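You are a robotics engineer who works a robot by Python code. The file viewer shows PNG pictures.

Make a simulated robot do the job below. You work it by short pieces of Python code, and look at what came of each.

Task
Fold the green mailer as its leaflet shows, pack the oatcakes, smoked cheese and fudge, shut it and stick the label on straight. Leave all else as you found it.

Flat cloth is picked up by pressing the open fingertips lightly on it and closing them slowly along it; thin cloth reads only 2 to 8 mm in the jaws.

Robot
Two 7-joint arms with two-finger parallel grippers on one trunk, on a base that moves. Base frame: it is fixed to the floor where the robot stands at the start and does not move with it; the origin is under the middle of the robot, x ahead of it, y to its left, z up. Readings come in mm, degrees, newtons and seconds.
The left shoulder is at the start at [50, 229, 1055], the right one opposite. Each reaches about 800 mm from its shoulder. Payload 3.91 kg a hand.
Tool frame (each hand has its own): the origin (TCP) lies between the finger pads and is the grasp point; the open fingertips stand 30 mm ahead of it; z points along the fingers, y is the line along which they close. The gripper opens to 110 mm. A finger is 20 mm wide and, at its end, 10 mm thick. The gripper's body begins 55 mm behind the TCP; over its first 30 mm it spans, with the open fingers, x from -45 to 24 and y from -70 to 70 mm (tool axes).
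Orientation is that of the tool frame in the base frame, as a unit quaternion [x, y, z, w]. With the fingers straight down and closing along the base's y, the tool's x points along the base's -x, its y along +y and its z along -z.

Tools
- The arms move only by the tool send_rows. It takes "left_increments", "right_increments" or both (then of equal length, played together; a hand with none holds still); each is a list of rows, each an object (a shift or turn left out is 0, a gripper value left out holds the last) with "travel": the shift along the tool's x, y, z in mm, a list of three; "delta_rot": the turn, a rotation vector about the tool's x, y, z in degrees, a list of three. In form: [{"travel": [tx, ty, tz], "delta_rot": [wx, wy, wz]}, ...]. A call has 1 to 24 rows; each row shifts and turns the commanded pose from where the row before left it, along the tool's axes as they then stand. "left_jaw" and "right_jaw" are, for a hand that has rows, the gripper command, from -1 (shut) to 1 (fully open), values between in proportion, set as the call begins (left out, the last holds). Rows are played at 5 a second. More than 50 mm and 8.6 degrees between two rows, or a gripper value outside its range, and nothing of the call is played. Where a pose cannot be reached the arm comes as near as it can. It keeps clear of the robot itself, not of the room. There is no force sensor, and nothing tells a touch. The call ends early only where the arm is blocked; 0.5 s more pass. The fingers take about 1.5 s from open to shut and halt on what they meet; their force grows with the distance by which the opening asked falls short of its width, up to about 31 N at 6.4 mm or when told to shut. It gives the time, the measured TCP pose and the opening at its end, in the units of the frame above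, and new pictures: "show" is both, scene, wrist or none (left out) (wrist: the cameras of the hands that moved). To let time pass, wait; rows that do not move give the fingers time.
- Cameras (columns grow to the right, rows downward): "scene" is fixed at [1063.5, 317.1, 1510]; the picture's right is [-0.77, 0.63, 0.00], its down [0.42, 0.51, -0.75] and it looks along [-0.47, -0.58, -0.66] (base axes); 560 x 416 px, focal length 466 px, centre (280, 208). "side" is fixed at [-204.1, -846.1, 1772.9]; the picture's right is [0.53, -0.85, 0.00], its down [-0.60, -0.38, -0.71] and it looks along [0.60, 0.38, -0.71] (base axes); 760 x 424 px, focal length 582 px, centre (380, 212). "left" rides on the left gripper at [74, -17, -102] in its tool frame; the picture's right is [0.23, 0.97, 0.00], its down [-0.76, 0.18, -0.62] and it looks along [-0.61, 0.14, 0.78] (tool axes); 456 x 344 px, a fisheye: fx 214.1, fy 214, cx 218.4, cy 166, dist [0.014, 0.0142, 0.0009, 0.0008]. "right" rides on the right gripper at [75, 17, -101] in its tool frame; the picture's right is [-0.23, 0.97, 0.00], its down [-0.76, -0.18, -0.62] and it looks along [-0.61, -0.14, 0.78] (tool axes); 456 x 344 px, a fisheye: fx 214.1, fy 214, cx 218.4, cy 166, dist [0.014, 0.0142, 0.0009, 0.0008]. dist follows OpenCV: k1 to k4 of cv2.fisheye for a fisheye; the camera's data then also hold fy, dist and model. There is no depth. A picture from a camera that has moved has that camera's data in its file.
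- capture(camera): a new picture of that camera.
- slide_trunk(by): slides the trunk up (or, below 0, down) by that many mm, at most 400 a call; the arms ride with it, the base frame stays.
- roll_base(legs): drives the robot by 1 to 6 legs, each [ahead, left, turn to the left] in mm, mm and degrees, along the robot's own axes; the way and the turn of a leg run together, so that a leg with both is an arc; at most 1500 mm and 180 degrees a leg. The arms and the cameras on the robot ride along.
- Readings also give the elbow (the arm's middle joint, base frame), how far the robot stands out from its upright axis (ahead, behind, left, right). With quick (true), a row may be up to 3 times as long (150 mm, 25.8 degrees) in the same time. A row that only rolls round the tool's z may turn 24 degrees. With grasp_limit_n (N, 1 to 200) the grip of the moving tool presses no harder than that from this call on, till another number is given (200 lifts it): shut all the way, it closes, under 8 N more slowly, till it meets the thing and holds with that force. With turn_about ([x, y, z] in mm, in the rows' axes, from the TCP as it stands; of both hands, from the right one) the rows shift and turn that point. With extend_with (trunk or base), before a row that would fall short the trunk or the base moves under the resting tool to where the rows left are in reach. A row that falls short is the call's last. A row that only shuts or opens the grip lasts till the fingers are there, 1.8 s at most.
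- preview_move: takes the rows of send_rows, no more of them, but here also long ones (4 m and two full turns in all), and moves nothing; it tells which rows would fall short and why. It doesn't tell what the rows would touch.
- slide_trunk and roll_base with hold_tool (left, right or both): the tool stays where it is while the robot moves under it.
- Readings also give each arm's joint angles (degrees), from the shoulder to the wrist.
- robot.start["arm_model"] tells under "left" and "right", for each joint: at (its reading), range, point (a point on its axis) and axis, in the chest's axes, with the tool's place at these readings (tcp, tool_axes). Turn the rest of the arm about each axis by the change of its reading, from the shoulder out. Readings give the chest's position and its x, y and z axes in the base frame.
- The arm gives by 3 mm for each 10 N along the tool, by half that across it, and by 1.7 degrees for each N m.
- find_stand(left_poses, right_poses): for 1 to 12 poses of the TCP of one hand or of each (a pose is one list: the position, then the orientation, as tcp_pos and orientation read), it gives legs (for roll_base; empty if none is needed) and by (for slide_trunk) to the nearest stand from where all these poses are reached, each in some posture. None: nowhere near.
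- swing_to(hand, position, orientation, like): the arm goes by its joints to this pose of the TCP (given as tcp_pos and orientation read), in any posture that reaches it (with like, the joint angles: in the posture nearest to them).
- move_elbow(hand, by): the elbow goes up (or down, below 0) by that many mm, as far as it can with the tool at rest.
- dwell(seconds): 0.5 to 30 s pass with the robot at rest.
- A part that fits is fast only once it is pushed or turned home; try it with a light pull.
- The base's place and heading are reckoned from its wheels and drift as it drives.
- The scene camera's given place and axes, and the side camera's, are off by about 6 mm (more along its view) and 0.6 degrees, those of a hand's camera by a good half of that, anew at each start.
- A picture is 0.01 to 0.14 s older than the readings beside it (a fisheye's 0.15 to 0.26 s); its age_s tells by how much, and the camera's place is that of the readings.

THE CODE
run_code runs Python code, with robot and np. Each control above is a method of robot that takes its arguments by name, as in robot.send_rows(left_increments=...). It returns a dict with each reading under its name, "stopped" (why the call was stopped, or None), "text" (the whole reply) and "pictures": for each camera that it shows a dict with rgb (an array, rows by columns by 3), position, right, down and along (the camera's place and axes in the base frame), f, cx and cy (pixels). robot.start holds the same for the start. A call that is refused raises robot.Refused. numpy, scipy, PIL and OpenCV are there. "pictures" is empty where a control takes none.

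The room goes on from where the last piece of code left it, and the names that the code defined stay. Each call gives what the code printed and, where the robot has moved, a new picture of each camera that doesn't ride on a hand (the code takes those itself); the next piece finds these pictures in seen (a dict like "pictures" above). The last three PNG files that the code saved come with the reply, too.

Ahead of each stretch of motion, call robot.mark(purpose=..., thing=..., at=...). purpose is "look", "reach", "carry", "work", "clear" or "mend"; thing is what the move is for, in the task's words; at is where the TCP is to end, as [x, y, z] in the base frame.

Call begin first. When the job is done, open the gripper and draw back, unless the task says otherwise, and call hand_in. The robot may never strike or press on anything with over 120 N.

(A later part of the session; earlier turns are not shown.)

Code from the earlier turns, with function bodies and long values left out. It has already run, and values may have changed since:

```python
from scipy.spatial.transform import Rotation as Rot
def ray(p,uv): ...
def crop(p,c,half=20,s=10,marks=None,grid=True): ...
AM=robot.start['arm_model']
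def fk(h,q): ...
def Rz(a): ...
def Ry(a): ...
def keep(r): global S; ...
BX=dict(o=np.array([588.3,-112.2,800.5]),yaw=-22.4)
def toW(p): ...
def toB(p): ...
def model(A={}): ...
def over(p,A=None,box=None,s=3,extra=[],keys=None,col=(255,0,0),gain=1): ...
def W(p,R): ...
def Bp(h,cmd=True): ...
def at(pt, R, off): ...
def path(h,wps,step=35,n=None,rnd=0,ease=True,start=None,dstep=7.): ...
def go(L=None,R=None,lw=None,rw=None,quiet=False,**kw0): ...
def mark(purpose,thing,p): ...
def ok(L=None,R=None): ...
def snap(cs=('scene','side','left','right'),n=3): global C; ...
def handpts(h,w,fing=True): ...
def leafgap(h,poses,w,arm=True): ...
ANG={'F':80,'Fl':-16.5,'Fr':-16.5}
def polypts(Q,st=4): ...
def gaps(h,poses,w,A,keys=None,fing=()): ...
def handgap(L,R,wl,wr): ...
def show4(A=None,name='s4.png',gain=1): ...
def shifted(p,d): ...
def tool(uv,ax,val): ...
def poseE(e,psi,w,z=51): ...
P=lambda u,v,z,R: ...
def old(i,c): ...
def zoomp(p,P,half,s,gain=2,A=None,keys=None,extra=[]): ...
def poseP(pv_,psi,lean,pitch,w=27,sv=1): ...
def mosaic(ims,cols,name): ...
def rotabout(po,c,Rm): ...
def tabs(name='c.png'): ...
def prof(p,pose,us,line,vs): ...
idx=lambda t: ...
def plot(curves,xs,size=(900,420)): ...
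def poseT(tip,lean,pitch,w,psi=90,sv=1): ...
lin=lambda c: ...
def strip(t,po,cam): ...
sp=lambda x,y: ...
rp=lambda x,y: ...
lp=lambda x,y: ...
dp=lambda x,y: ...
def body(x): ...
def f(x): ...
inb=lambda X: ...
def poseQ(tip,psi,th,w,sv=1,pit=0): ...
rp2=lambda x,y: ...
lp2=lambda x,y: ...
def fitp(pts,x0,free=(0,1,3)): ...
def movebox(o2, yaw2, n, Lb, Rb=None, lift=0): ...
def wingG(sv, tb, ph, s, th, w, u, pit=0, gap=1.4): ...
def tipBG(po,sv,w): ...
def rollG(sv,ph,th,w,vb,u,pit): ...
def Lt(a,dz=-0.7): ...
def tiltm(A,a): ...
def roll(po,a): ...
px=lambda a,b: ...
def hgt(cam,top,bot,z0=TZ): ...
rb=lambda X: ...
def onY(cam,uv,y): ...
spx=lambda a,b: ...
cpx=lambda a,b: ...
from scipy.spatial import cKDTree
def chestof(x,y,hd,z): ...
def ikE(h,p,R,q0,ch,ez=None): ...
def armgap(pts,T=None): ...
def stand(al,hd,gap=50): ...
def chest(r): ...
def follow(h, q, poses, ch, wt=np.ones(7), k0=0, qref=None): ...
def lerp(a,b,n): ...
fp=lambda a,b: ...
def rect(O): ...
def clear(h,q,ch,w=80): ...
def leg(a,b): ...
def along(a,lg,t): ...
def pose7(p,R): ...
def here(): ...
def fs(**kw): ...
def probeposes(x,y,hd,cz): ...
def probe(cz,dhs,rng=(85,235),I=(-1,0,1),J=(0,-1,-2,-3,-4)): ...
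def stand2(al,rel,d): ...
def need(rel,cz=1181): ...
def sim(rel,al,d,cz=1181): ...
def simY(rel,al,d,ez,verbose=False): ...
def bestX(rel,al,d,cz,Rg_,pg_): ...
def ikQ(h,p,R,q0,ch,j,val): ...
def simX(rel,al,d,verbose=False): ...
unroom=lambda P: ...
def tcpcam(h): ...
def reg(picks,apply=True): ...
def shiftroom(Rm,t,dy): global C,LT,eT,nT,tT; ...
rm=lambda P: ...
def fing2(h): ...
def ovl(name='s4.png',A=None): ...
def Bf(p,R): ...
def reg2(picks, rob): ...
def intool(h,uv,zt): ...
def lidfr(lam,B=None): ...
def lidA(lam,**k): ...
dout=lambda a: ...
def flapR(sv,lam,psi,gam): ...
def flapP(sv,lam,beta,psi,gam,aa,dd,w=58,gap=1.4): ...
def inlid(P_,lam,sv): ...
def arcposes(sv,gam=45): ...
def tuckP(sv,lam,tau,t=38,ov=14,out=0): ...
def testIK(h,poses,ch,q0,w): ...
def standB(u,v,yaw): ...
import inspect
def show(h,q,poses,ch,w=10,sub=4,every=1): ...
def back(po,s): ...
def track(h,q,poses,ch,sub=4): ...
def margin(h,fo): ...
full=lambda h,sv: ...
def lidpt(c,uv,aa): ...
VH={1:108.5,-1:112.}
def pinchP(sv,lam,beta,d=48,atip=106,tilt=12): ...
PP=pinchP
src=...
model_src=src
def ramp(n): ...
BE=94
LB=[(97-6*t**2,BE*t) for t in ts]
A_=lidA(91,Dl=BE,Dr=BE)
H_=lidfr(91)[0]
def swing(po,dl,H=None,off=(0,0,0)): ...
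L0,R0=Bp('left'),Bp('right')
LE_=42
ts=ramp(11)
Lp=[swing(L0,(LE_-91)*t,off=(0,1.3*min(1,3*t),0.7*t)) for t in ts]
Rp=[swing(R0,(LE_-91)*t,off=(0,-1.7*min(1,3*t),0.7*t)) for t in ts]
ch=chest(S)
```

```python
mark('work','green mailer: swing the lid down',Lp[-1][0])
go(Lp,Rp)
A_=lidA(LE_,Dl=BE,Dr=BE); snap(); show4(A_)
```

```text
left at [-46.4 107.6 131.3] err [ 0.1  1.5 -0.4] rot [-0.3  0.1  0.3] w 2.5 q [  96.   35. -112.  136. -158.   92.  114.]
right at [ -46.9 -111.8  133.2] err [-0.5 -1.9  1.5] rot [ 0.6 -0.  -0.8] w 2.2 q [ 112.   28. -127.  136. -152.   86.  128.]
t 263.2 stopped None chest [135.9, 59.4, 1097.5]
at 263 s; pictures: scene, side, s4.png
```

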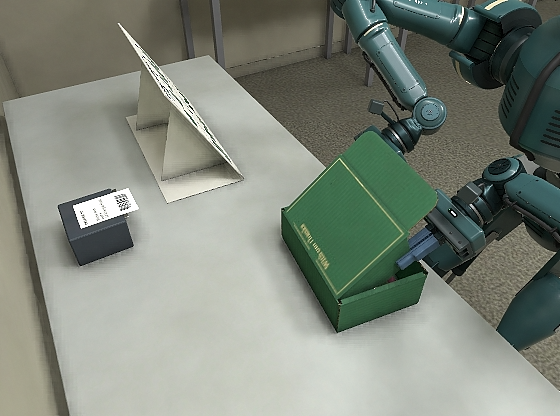

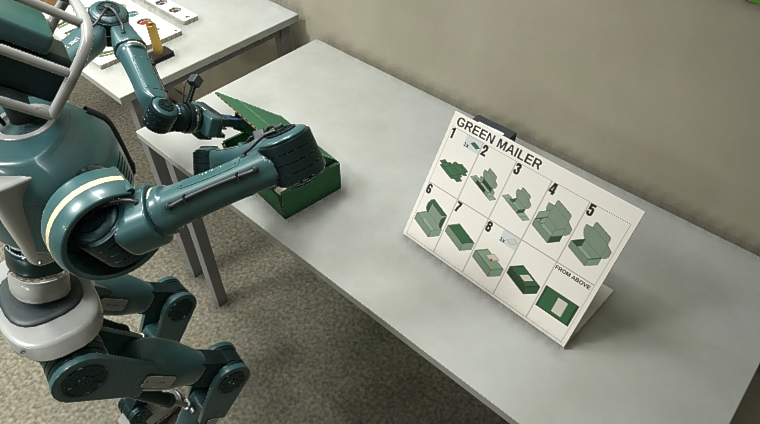

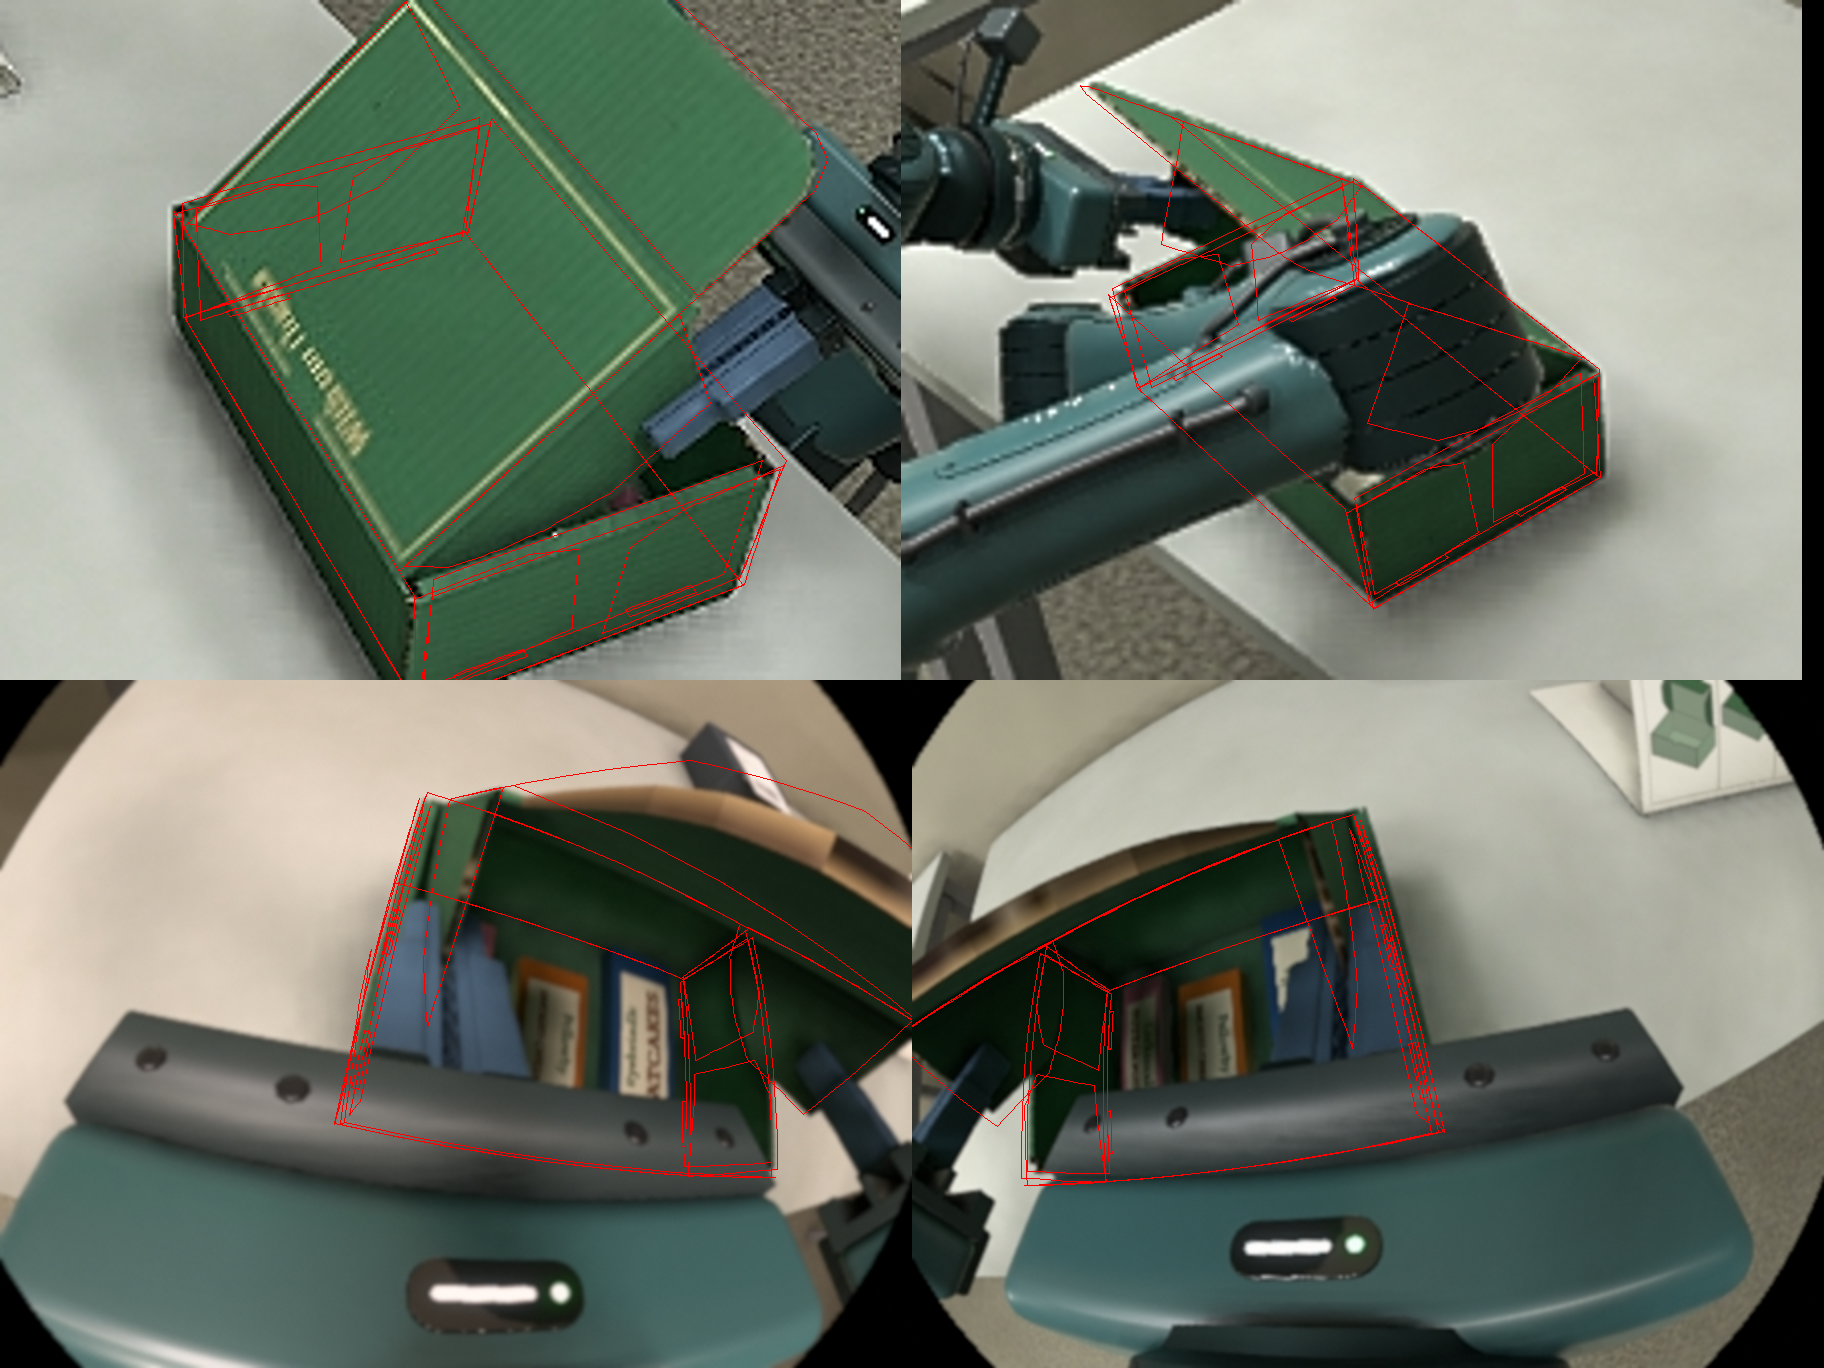

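```python
exec(model_src.replace('sv*110','sv*114').replace('(160.2,-110),(320,-110),(320,110),(160.2,110)','(160.2,-114),(320,-114),(320,114),(160.2,114)').replace('sv*183','sv*184'))
mosaic([crop(C['scene'],(360,235),(90,110),6),crop(C['left'],(370,190),(80,80),5),crop(C['right'],(70,195),(70,80),5)],3,'a.png')
mosaic([crop(C['side'],(280,160),(80,70),8)],1,'b.png')
```

```text
at 263 s; pictures: a.png, b.png
```

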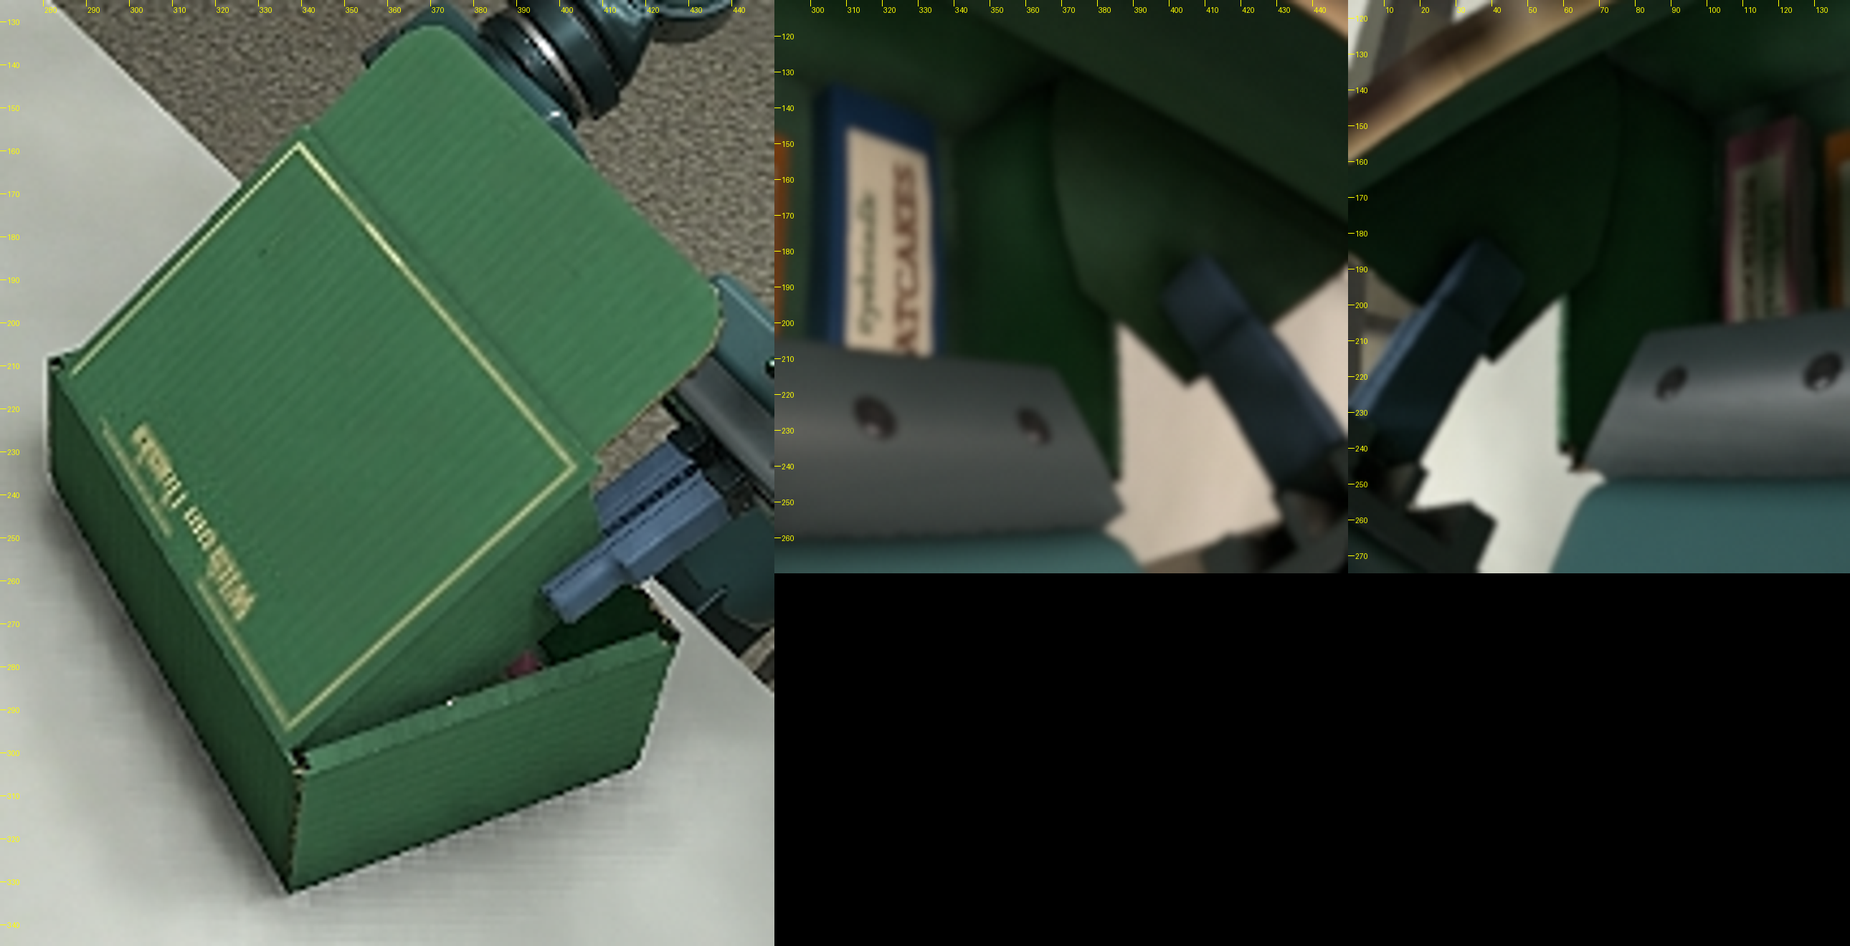

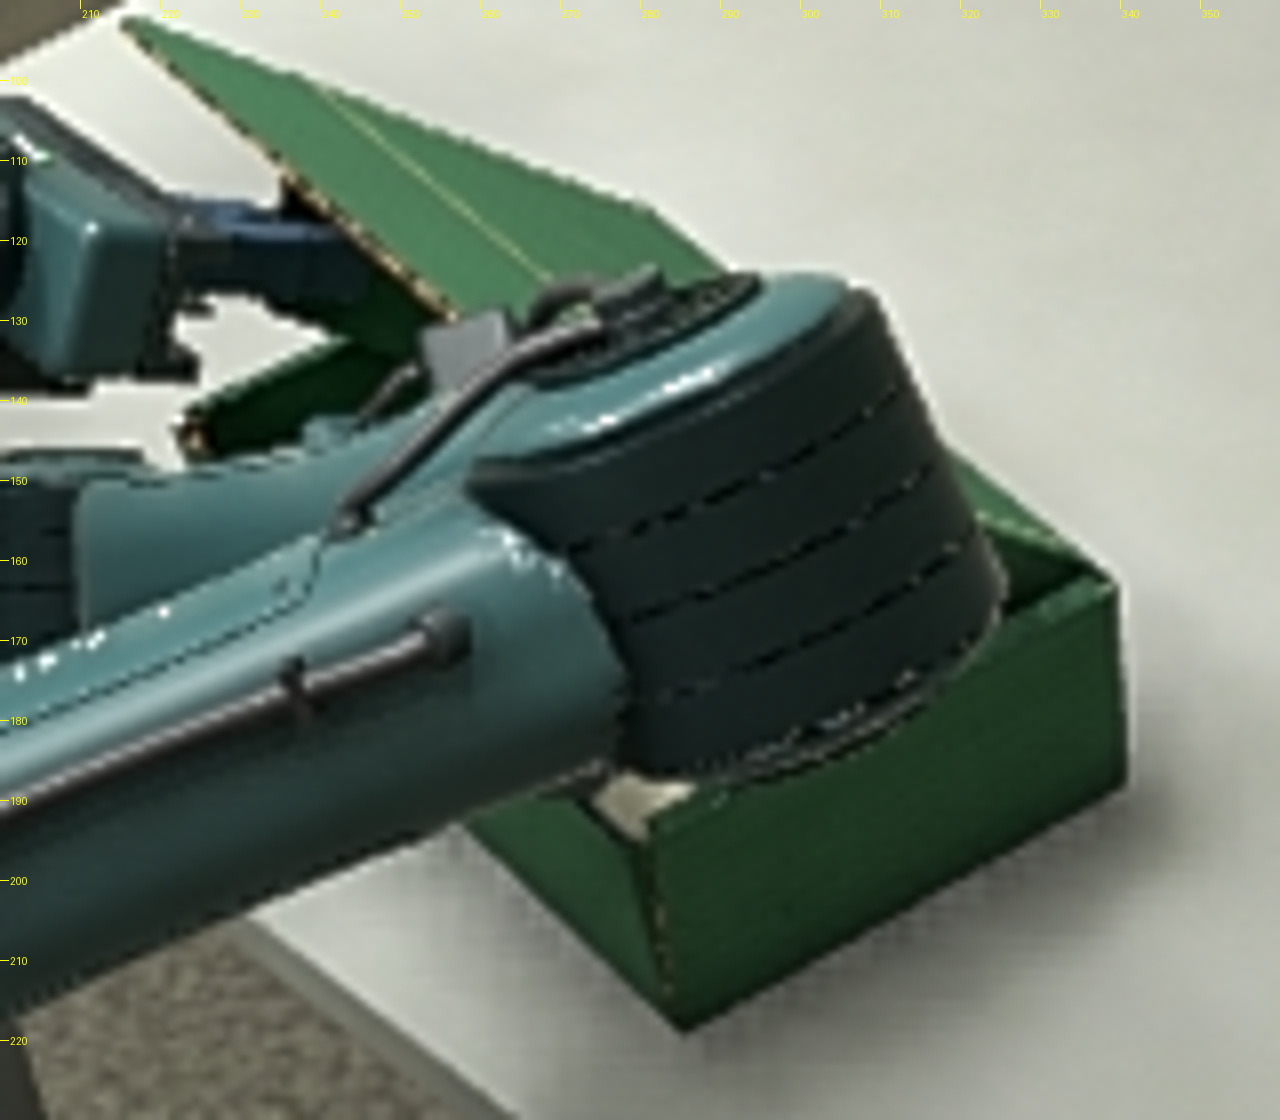

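```python
pts=[('scene',(336.8,332.3),(82.9,127.4,-2.8)),('scene',(416,303.3),(-82.9,127.4,-2.8)),('scene',(281.5,238),(82.9,-127.4,-2.8)),('side',(285.6,219),(-82.9,-127.4,-2.8)),('side',(340.8,187.8),(82.9,-127.4,-2.8))]
x=fitp(pts,[*BX['o'],BX['yaw'],0,0]); print(toB(x[:3]),x[3]-BX['yaw'])
for c,uv,vv in [('scene',(338.5,303.5),123),('scene',(281.3,209),-123),('side',(339.3,163),-123),('scene',(426.3,271.5),123),('side',(280,195),-123),('scene',(407.5,233),114),('scene',(340.5,154.3),-114),('scene',(435,190),95),('scene',(372,131.5),-95)]:
    o=toB(C[c]['position']); d=Rz(-BX['yaw'])@ray(C[c],uv); print(c,uv,o+d*(vv-o[1])/d[1])
```

```text
[612.8 -69.1 802.3 -15.6   0.    0. ] [-0.   1.9  2.2  0.5 -0.6 -1.3  0.2  1.6  1.1  0.7]
[6.2 0.6 0. ] -0.5228711217802982
scene (338.5, 303.5) [ 91.6 123.   79.5]
scene (281.3, 209) [  88.1 -123.    79.3]
side (339.3, 163) [  88.1 -123.    75.8]
scene (426.3, 271.5) [-77.5 123.   80.1]
side (280, 195) [ -80.1 -123.    78.2]
scene (407.5, 233) [-24.1 114.  185.9]
scene (340.5, 154.3) [ -30.  -114.   183.4]
scene (435, 190) [-75.2  95.  240.6]
scene (372, 131.5) [-80.1 -95.  232. ]
at 263 s; pictures: none, as the robot has not moved
```

```python
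BX['o']=np.array(x[:3]); BX['yaw']=x[3]; HB=88.5; ANG.update(F=87,B=88.5)
LE_=42.3; A_=lidA(LE_,Dl=92,Dr=88)
R0=Bp('right'); ch=chest(S); q0=np.array(S['right_joint angles'])
b1=back(R0,38); t0=tuckP(-1,LE_,0,out=36)
tip=lambda po:po[0]+30*po[1][:,2]
print(tip(b1),tip(t0))
def way(k1,dv,du,dz):
    w=Rot.from_matrix(b1[1].T@t0[1]).as_rotvec()
    R1=Rz(k1)@b1[1]; m1=at(tip(b1)+[du,-dv,dz],R1,(0,0,30))
    R2=Rz(65)@b1[1]; R2=R2@Rot.from_rotvec(Rot.from_matrix(R2.T@t0[1]).as_rotvec()*0.45).as_matrix(); m2=at(tip(t0)*0.5+tip(b1)*0.5+[0,-48,0],R2,(0,0,30))
    return path('right',[b1,m1,m2,t0],step=30,rnd=12,dstep=8)
for k1,dv,du,dz in[(28,45,5,0),(30,55,10,0),(35,50,0,0),(22,45,20,-8)]:
    Rp=way(k1,dv,du,dz); fo=follow('right',q0,[W(*x) for x in Rp],ch)
    print(k1,dv,len(Rp),gaps('right',Rp[2:],22,A_,keys=['F','lid','tuck','Dr','Sr','Ir']),margin('right',fo),handgap([Bp('left')],Rp,3,22),np.round(fo[-1][0]))
```

```text
[ -58.6 -111.   135.7] [ -62.9 -132.   211.9]
28 45 23 {} (array([ 0., 51.,  0.,  0.,  0., 27., 43.]), np.float64(231.6)) 83 [ 109.   64. -130.  104.   20.   56.   13.]
30 55 23 {} (array([31., 51.,  0.,  0.,  0., 27., 43.]), np.float64(40.2)) 83 [ 107.   65. -126.  104.   18.   56.   15.]
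35 50 23 {} (array([31., 51.,  0.,  0.,  0., 27., 43.]), np.float64(38.2)) 83 [ 107.   64. -128.  104.   19.   56.   14.]
22 45 22 {} (array([19., 51.,  0.,  0.,  0., 28., 43.]), np.float64(137.9)) 83 [ 105.   65. -125.  104.   17.   56.   16.]
at 263 s; pictures: none, as the robot has not moved
```

```python
def fkB(h,q,ch):
    pp,RR,pts,_=fk(h,q); return Bf(ch[0]@pp+ch[1],ch[0]@RR)
qb=follow('right',q0,[W(*x) for x in lerp(R0,b1,4)],ch)[-1][0]
qt,e,pts=ikE('right',*W(*t0),np.array([100,65,-115,104,10,56,20.]),ch); print(np.round(qb),np.round(qt),e)
for t in np.linspace(0,1,11):
    q=qb+(qt-qb)*t; po=fkB('right',q,ch); print(round(t,1),np.round(tip(po)),np.round(po[1][:,2],2)*100,gaps('right',[po],22,A_,keys=['F','lid','tuck','Dr','Sr','Ir']))
Rp=way(30,55,10,0); fo=follow('right',q0,[W(*x) for x in Rp],ch)
for f_,po in zip(fo,Rp): print(np.round(f_[0]),round(f_[2],1),round(np.linalg.norm(f_[1][5]-f_[1][1])))
print(ok(Rp=None) if False else ok(None,Rp))
```

```text
[ 114.   27. -124.  142. -149.   91.  130.] [  98.   67. -116.  104.   12.   55.   20.] 6.326802558810959e-06
0.0 [ -59. -111.  136.] [ 87.  -1. -50.] {}
0.1 [ -71. -153.   91.] [ 69. -17. -70.] {}
0.2 [-101. -182.   56.] [ 44. -25. -86.] {}
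0.3 [-139. -194.   33.] [ 15. -24. -96.] {}
0.4 [-178. -188.   26.] [-13. -13. -98.] {}
0.5 [-206. -168.   35.] [-36.   6. -93.] {}
0.6 [-217. -141.   58.] [-50.  31. -81.] {}
0.7 [-206. -116.   92.] [-53.  57. -63.] {}
0.8 [-174. -100.  133.] [-44.  79. -42.] {}
0.9 [-124. -104.  174.] [-26.  95. -20.] {}
1.0 [ -63. -132.  212.] [ -0. 100.   0.] {}
[ 112.   28. -126.  138. -151.   87.  129.] 0.0 254
[ 115.   30. -126.  143. -151.   88.  128.] 0.0 229
[ 118.   39. -132.  144. -160.   76.  121.] 12.2 227
[ 122.   50. -138.  144. -164.   62.  112.] 15.7 227
[ 124.   62. -141.  144. -164.   47.   99.] 9.4 227
[ 131.   68. -146.  141. -161.   33.   89.] 0.0 240
[ 136.   70. -147.  138. -144.   23.   77.] 16.7 257
[ 139.   71. -147.  134. -113.   17.   51.] 40.2 274
[ 137.   72. -147.  129.  -75.   18.   17.] 3.7 297
[ 129.   74. -138.  125.  -53.   25.   -1.] 0.0 319
[ 123.   74. -131.  120.  -39.   32.  -10.] 0.0 341
[ 119.   73. -127.  115.  -29.   39.  -16.] 0.0 363
[ 115.   72. -125.  110.  -20.   46.  -20.] 0.0 384
[ 113.   70. -124.  107.  -14.   51.  -19.] 0.0 397
[ 112.   69. -124.  105.  -10.   52.  -15.] 0.0 402
[ 112.   68. -125.  104.   -7.   54.  -11.] 0.0 406
[ 111.   67. -125.  104.   -3.   55.   -7.] 0.0 409
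[ 110.   66. -125.  103.    1.   56.   -3.] 0.0 411
[ 109.   66. -125.  103.    5.   56.    1.] 0.0 412
[ 108.   65. -126.  103.    9.   56.    5.] 0.0 412
[ 108.   65. -126.  103.   12.   56.    9.] 0.0 410
[ 107.   65. -126.  104.   16.   56.   13.] 0.0 408
[ 107.   65. -126.  104.   18.   56.   15.] 0.0 406
23 rows: right hand would fall short: row 3, 4, 5, 6, 7, 8 (row 3: joint 4 at its end (1 is at the shoulder); short by 15.0 mm and 7.0 degrees; another posture of the arm reaches the last pose; with extend_with the robot looks for a place from which the rows are in reach)
False
at 263 s; pictures: scene, side
```

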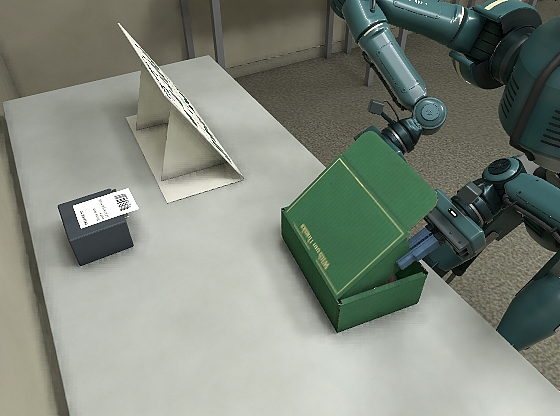

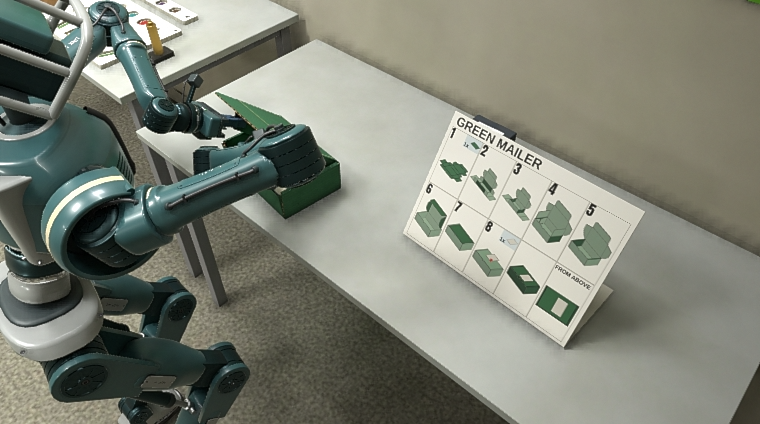

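```python
def hp(yaw,pitch,roll):  # z points at yaw, pitched down; roll 0 = camera up
    z=np.array([np.cos(np.radians(yaw))*np.cos(np.radians(pitch)),np.sin(np.radians(yaw))*np.cos(np.radians(pitch)),-np.sin(np.radians(pitch))])
    x=np.array([0,0,1.])-z*z[2]; x/=np.linalg.norm(x); return np.array([x,np.cross(z,x),z]).T@Rz(roll)
for r_ in(-132.3,132.3): print(r_,np.degrees(Rot.from_matrix(hp(90,0,r_).T@t0[1]).magnitude()))
print(np.degrees(Rot.from_matrix(hp(0,30,0).T@b1[1]).as_rotvec()))
mm=model(A_); TB=cKDTree(np.vstack([polypts(mm[k]) for k in['F','lid','tuck','Dr','Sr','Ir']])); HQ=handpts('right',22)[::3]
b1=back(R0,35); rng=np.random.default_rng(0); res=[]
def way(v):
    m1=at(tip(b1)+[v[0],-v[1],v[2]],hp(v[3],v[4],v[5]),(0,0,30)); m2=at(tip(t0)+[v[6],-v[7],v[8]],hp(v[9],v[10],v[11]),(0,0,30))
    return path('right',[b1,m1,m2,t0],step=30,rnd=10,dstep=8)
sg=1 if np.degrees(Rot.from_matrix(hp(90,0,132.3).T@t0[1]).magnitude())<5 else -1
v0=np.array([20,55,0,22,38,sg*5,10,35,-35,65,28,sg*70.])
def score(v):
    Rp=way(v); fo=follow('right',q0,[W(*x) for x in Rp],ch); rg=AM['right']['rg']; Qs=np.array([f_[0] for f_ in fo[2:]])
    mg=np.minimum(Qs-rg[:,0],rg[:,1]-Qs).min(0); g=min(TB.query(HQ@R.T+p)[0].min() for p,R in Rp[2:]); dq=np.abs(np.diff(Qs,axis=0)).max()
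    return len(Rp)*0.5+3*np.maximum(0,np.array([8,8,10,3,12,8,8])-mg).sum()+2*max(0,13-g)+0.5*max(0,dq-14)+max(f_[2] for f_ in fo),(len(Rp),np.round(mg),round(g),round(dq))
best=(*score(v0),v0); print(best)
import time as _t; t_=_t.time()
while _t.time()-t_<40:
    v=best[2]+rng.normal(size=12)*np.array([8,8,8,5,5,6,8,8,8,5,5,8])*rng.uniform(0.3,1.2); s=score(v)
    if s[0]<best[0]: best=(*s,v)
print(best)
```

```text
-132.3 95.39999999999998
132.3 1.8856886384860485e-14
[-0.4 -0.   3.7]
(np.float64(68.4474977605671), (21, array([30., 65.,  0.,  0., 10., 45., 55.]), 24, 22), array([ 20.,  55.,   0.,  22.,  38.,   5.,  10.,  35., -35.,  65.,  28.,  70.]))
(np.float64(9.500000000000316), (19, array([36., 64., 13.,  3., 20., 45., 56.]), 16, 13), array([ 18. ,  43.6, -14.8,  11.7,  44.9,   9.2, -23.3,  51.7, -58.7,  56.8,  46.3,  79.8]))
at 263 s; pictures: none, as the robot has not moved
```

```python
Rp=way(best[2]); print(np.array([tip(p) for p in Rp]).round(), handgap([Bp('left')],Rp,3,24), gaps('right',Rp[1:],24,A_,keys=['F','lid','tuck','Dr','Sr','Ir']),leafgap('right',Rp,24,False))
assert ok(None,Rp)
mark('clear','green mailer: right dust flap',b1[0])
go(None,[Bp('right')],rw=24)
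snap(('scene','left')); mosaic([over(C['scene'],A_,(270,120,450,340),4),over(C['left'],None,None,2.5,gain=1.6)],2,'a.png')
```

```text
[[ -38. -111.  124.]
 [ -53. -119.  131.]
 [ -45. -138.  125.]
 [ -39. -155.  120.]
 [ -47. -160.  125.]
 [ -55. -165.  130.]
 [ -63. -169.  135.]
 [ -70. -174.  140.]
 [ -78. -179.  146.]
 [ -85. -183.  153.]
 [ -84. -177.  159.]
 [ -82. -170.  165.]
 [ -79. -163.  171.]
 [ -77. -157.  178.]
 [ -74. -151.  185.]
 [ -71. -145.  193.]
 [ -68. -139.  200.]
 [ -65. -134.  208.]
 [ -63. -132.  212.]] 83 {'tuck': (16, 3)} (146, None)
19 rows: every row is in reach
left at [-53.5 106.2 131.6] err [ 0.1  1.3 -0.1] rot [-0.1  0.3  0.2] w 2.5 q [  96.   34. -112.  136. -157.   93.  114.]
right at [ -52.2 -112.2  133.5] err [-0.5 -1.2  1.8] rot [ 0.1  0.2 -0.4] w 24.7 q [ 112.   28. -127.  136. -152.   86.  128.]
t 264.0 stopped None chest [135.8, 59.6, 1097.4]
at 264 s; pictures: scene, side, a.png
```

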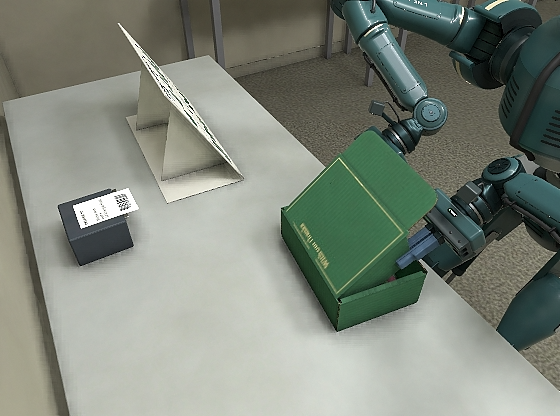

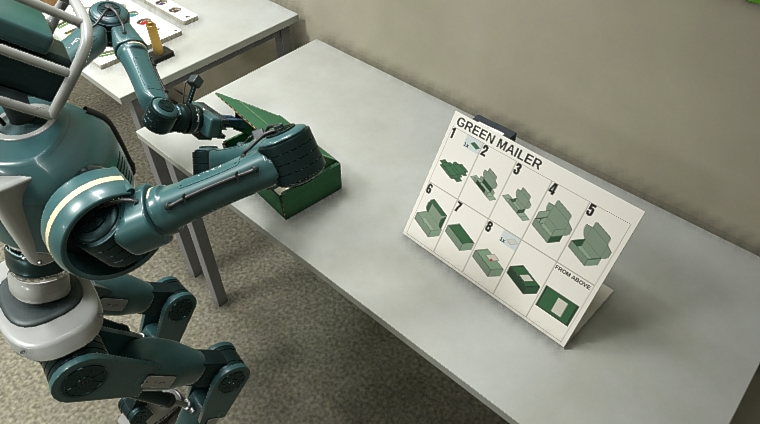

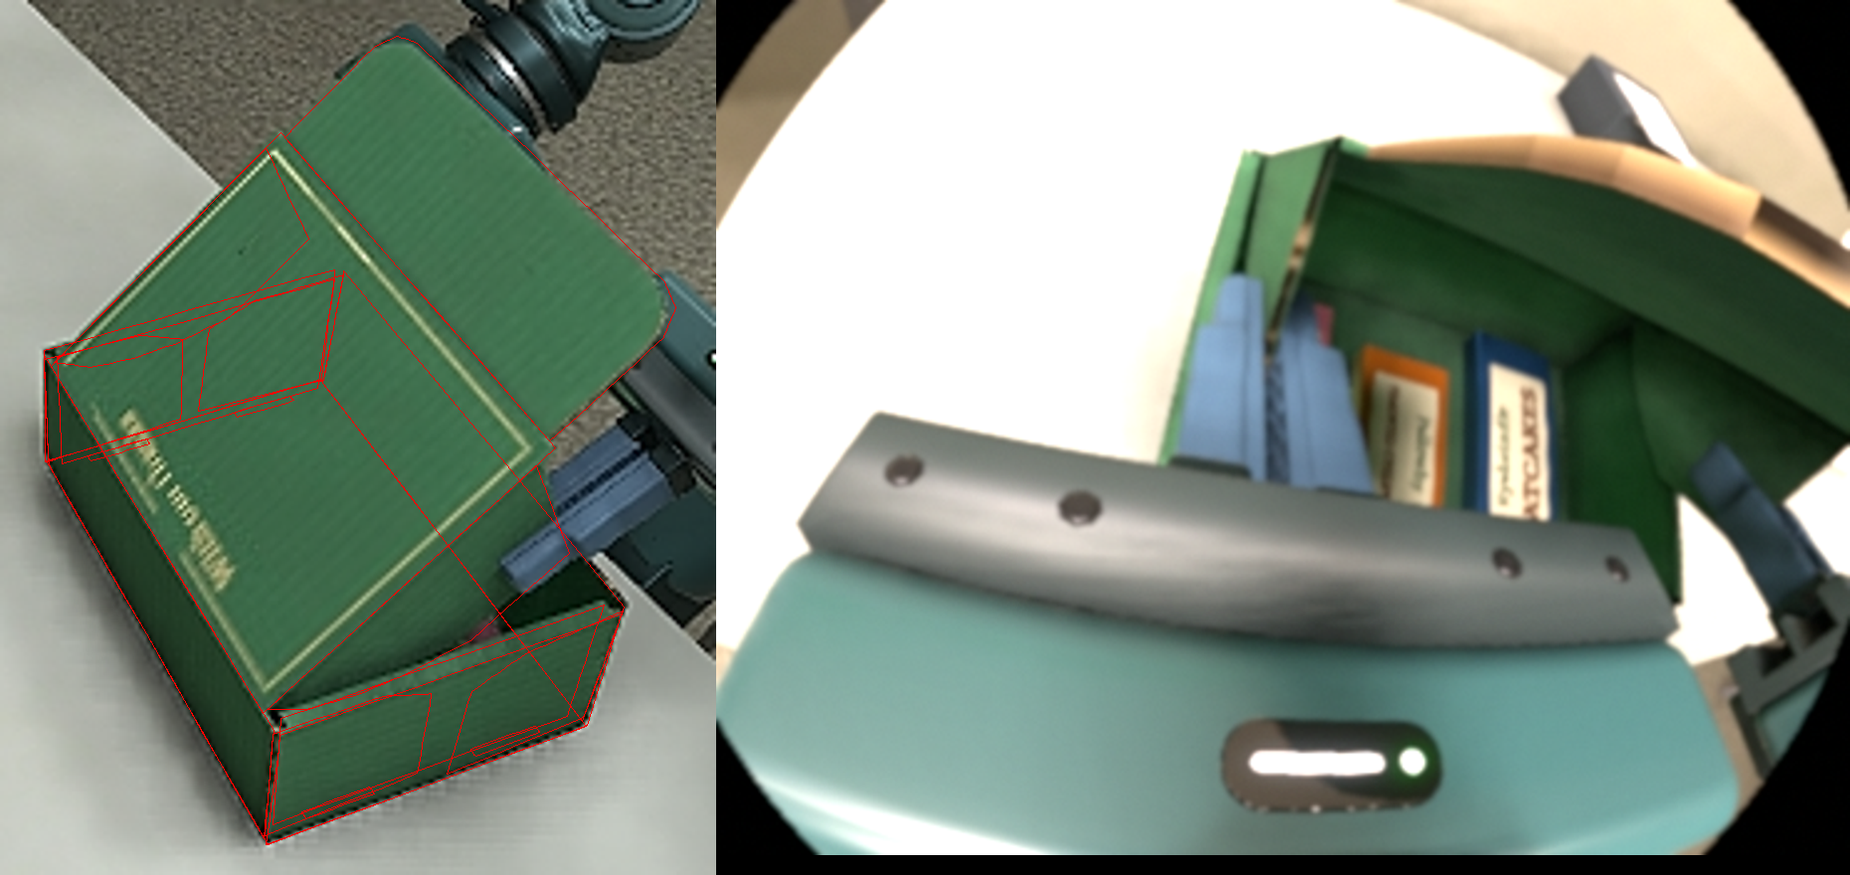

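```python
snap(('right',)); mosaic([over(C['right'],None,(130,40,330,220),5,gain=2.0)],1,'a.png')
```

```text
at 264 s; pictures: a.png
```

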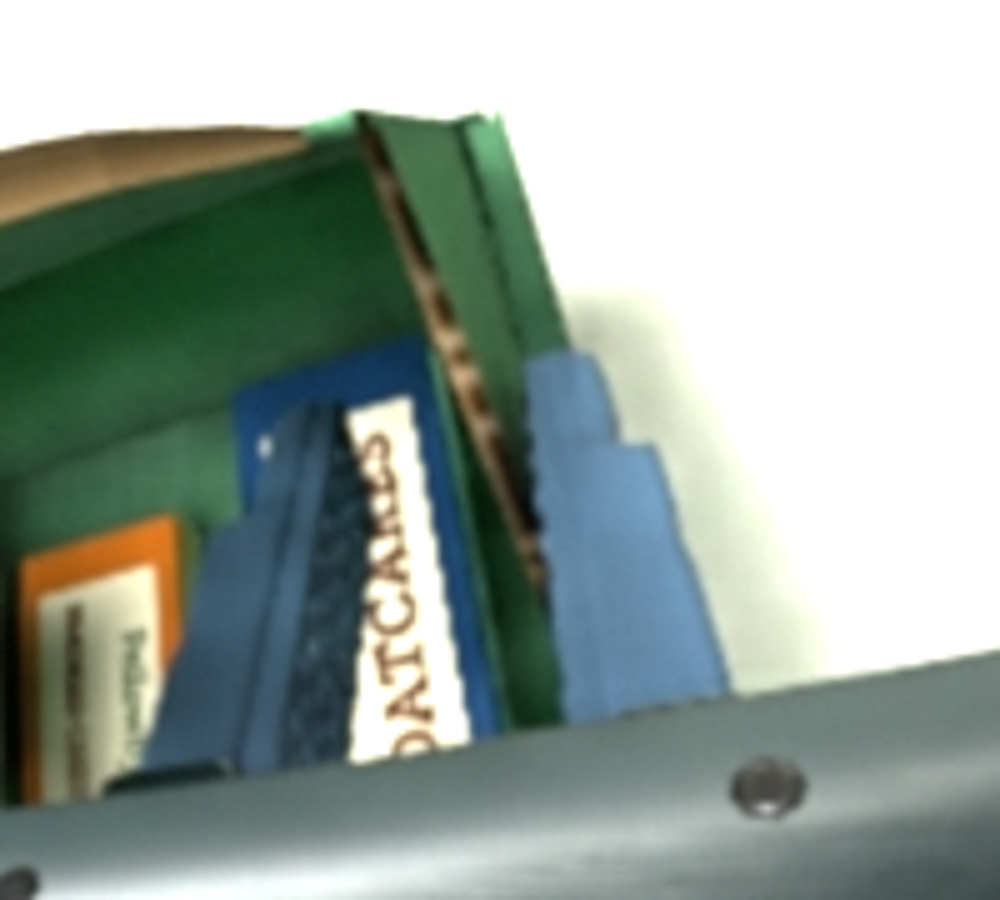

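```python
mark('reach','green mailer: tuck flap of the lid',tuckP(-1,LE_,0)[0])
go(None,Rp)
snap(); show4(A_)
```

```text
left at [-53.2 105.9 131.6] err [ 0.4  1.  -0.1] rot [ 0.4  0.1 -0.1] w 2.6 q [  97.   34. -112.  135. -157.   92.  114.]
right at [ -63.1 -164.   211.8] err [-0.2 -2.  -0.1] rot [ 0.4 -0.2 -0.4] w 23.8 q [  90.   68. -106.  104.    8.   54.   23.]
t 268.3 stopped None chest [135.8, 59.3, 1096.5]
at 268 s; pictures: scene, side, s4.png
```

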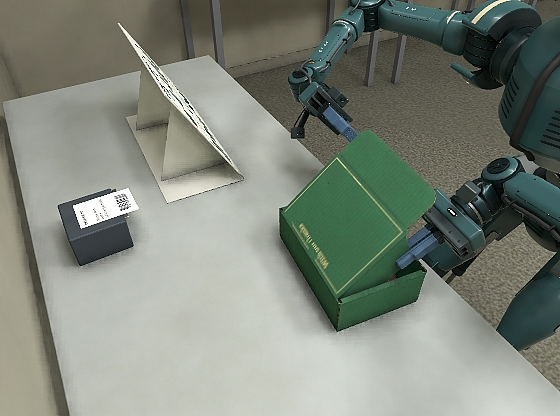

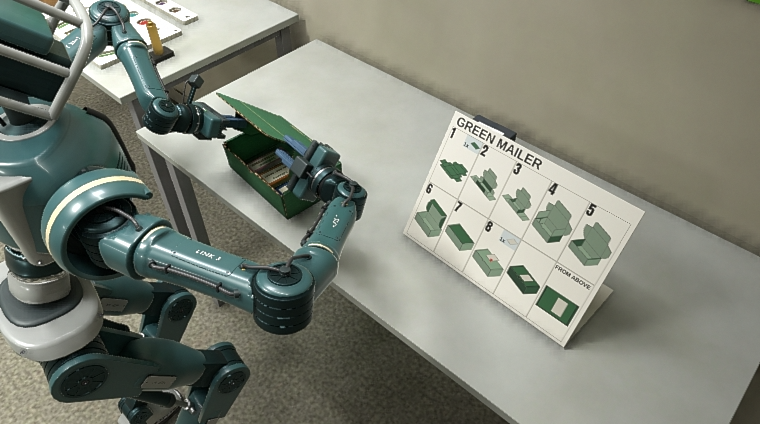

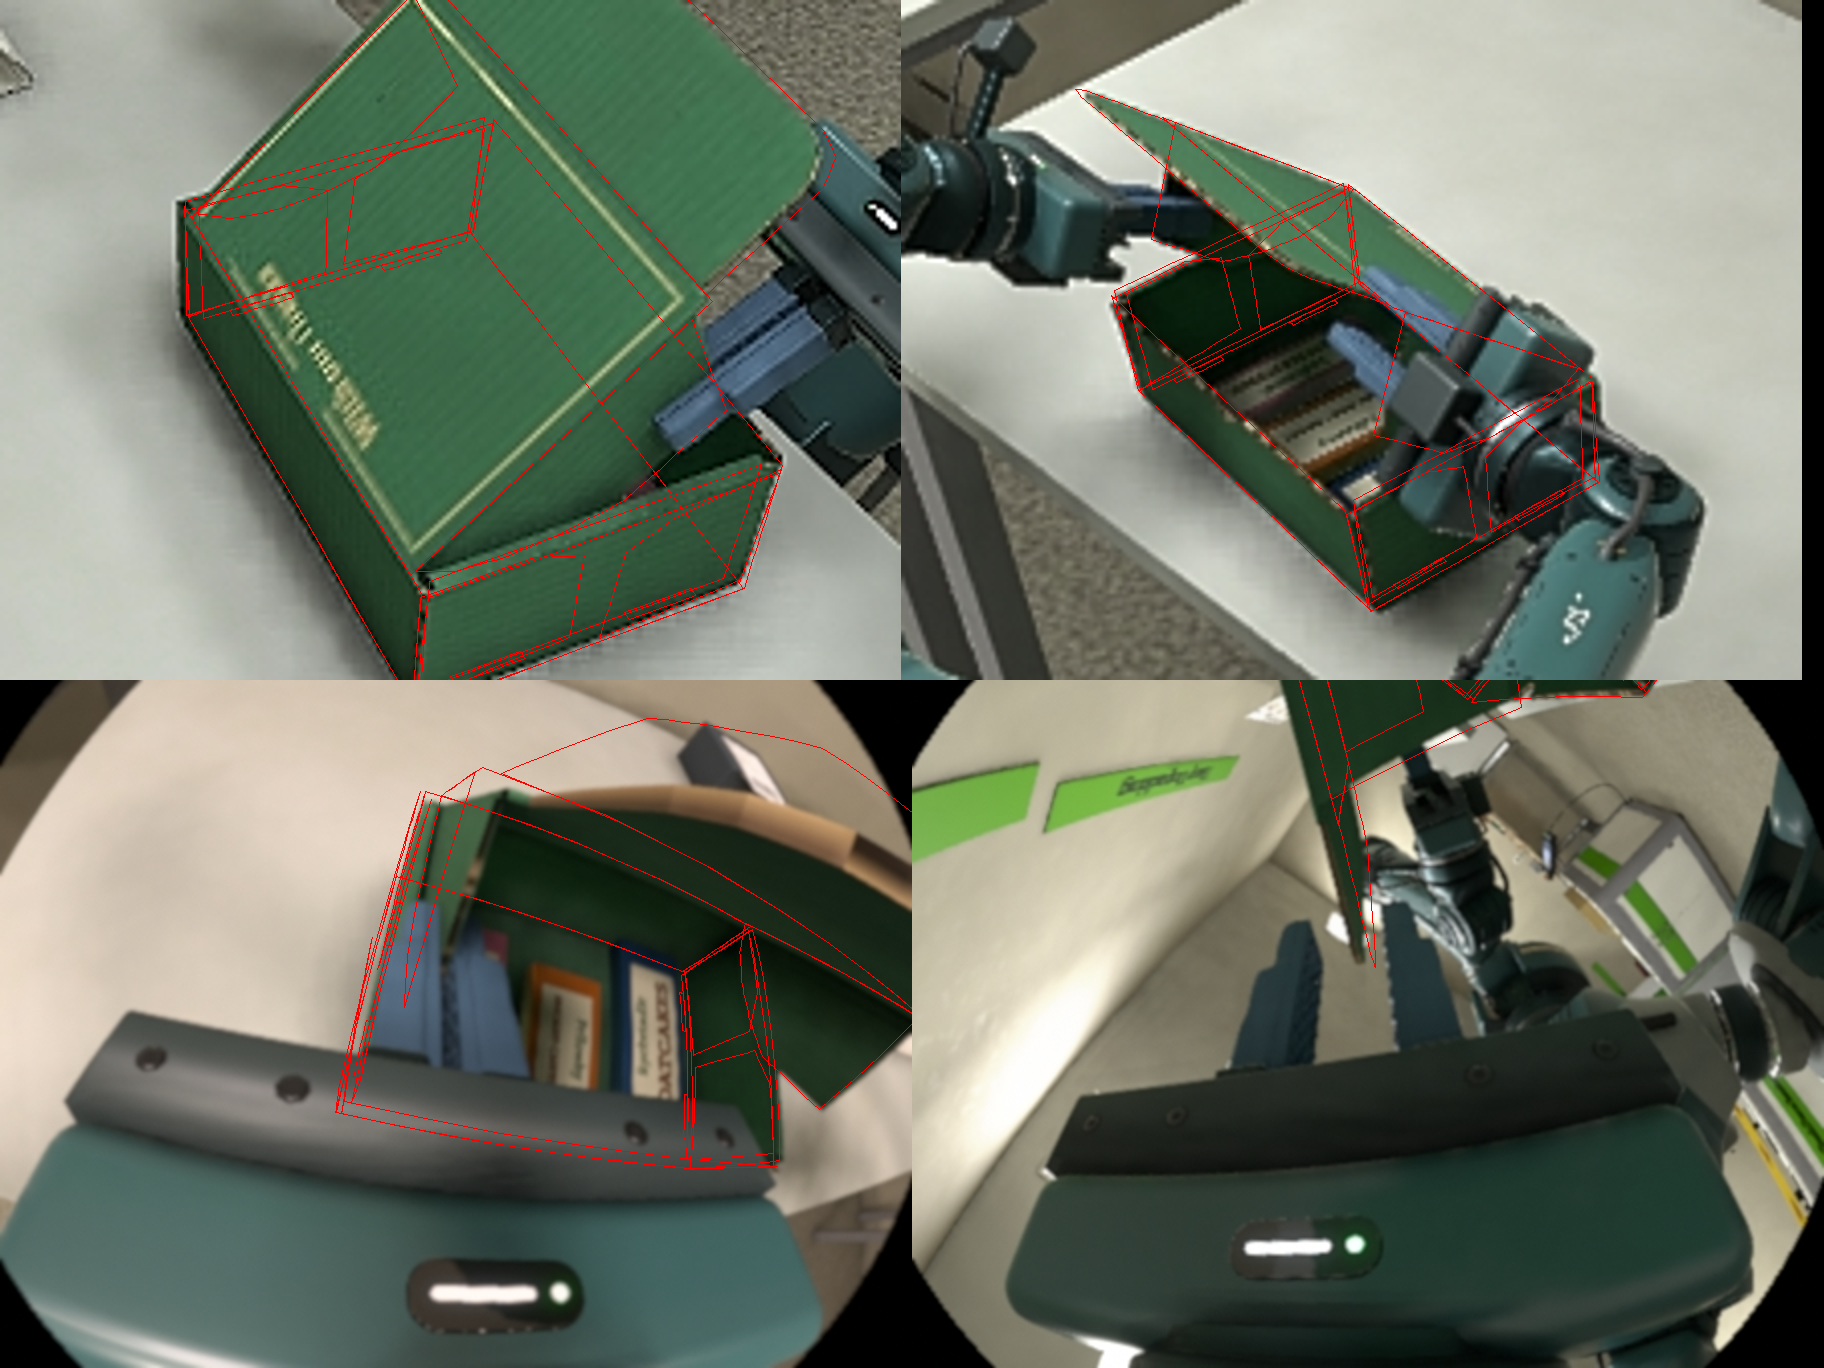

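```python
def cg(c,ctr,half,s,gain=1.0,gam=1.0):
    p=dict(C[c]); p['rgb']=255*(np.clip(np.asarray(p['rgb'],float)*gain,0,255)/255)**gam; return crop(p,ctr,half,s)
mosaic([cg('right',(235,80),(75,80),7,1.3,0.6),cg('scene',(360,235),(90,110),5)],2,'a.png')
mosaic([cg('side',(280,155),(75,70),9,1.1,0.8)],1,'b.png')
```

```text
at 268 s; pictures: a.png, b.png
```

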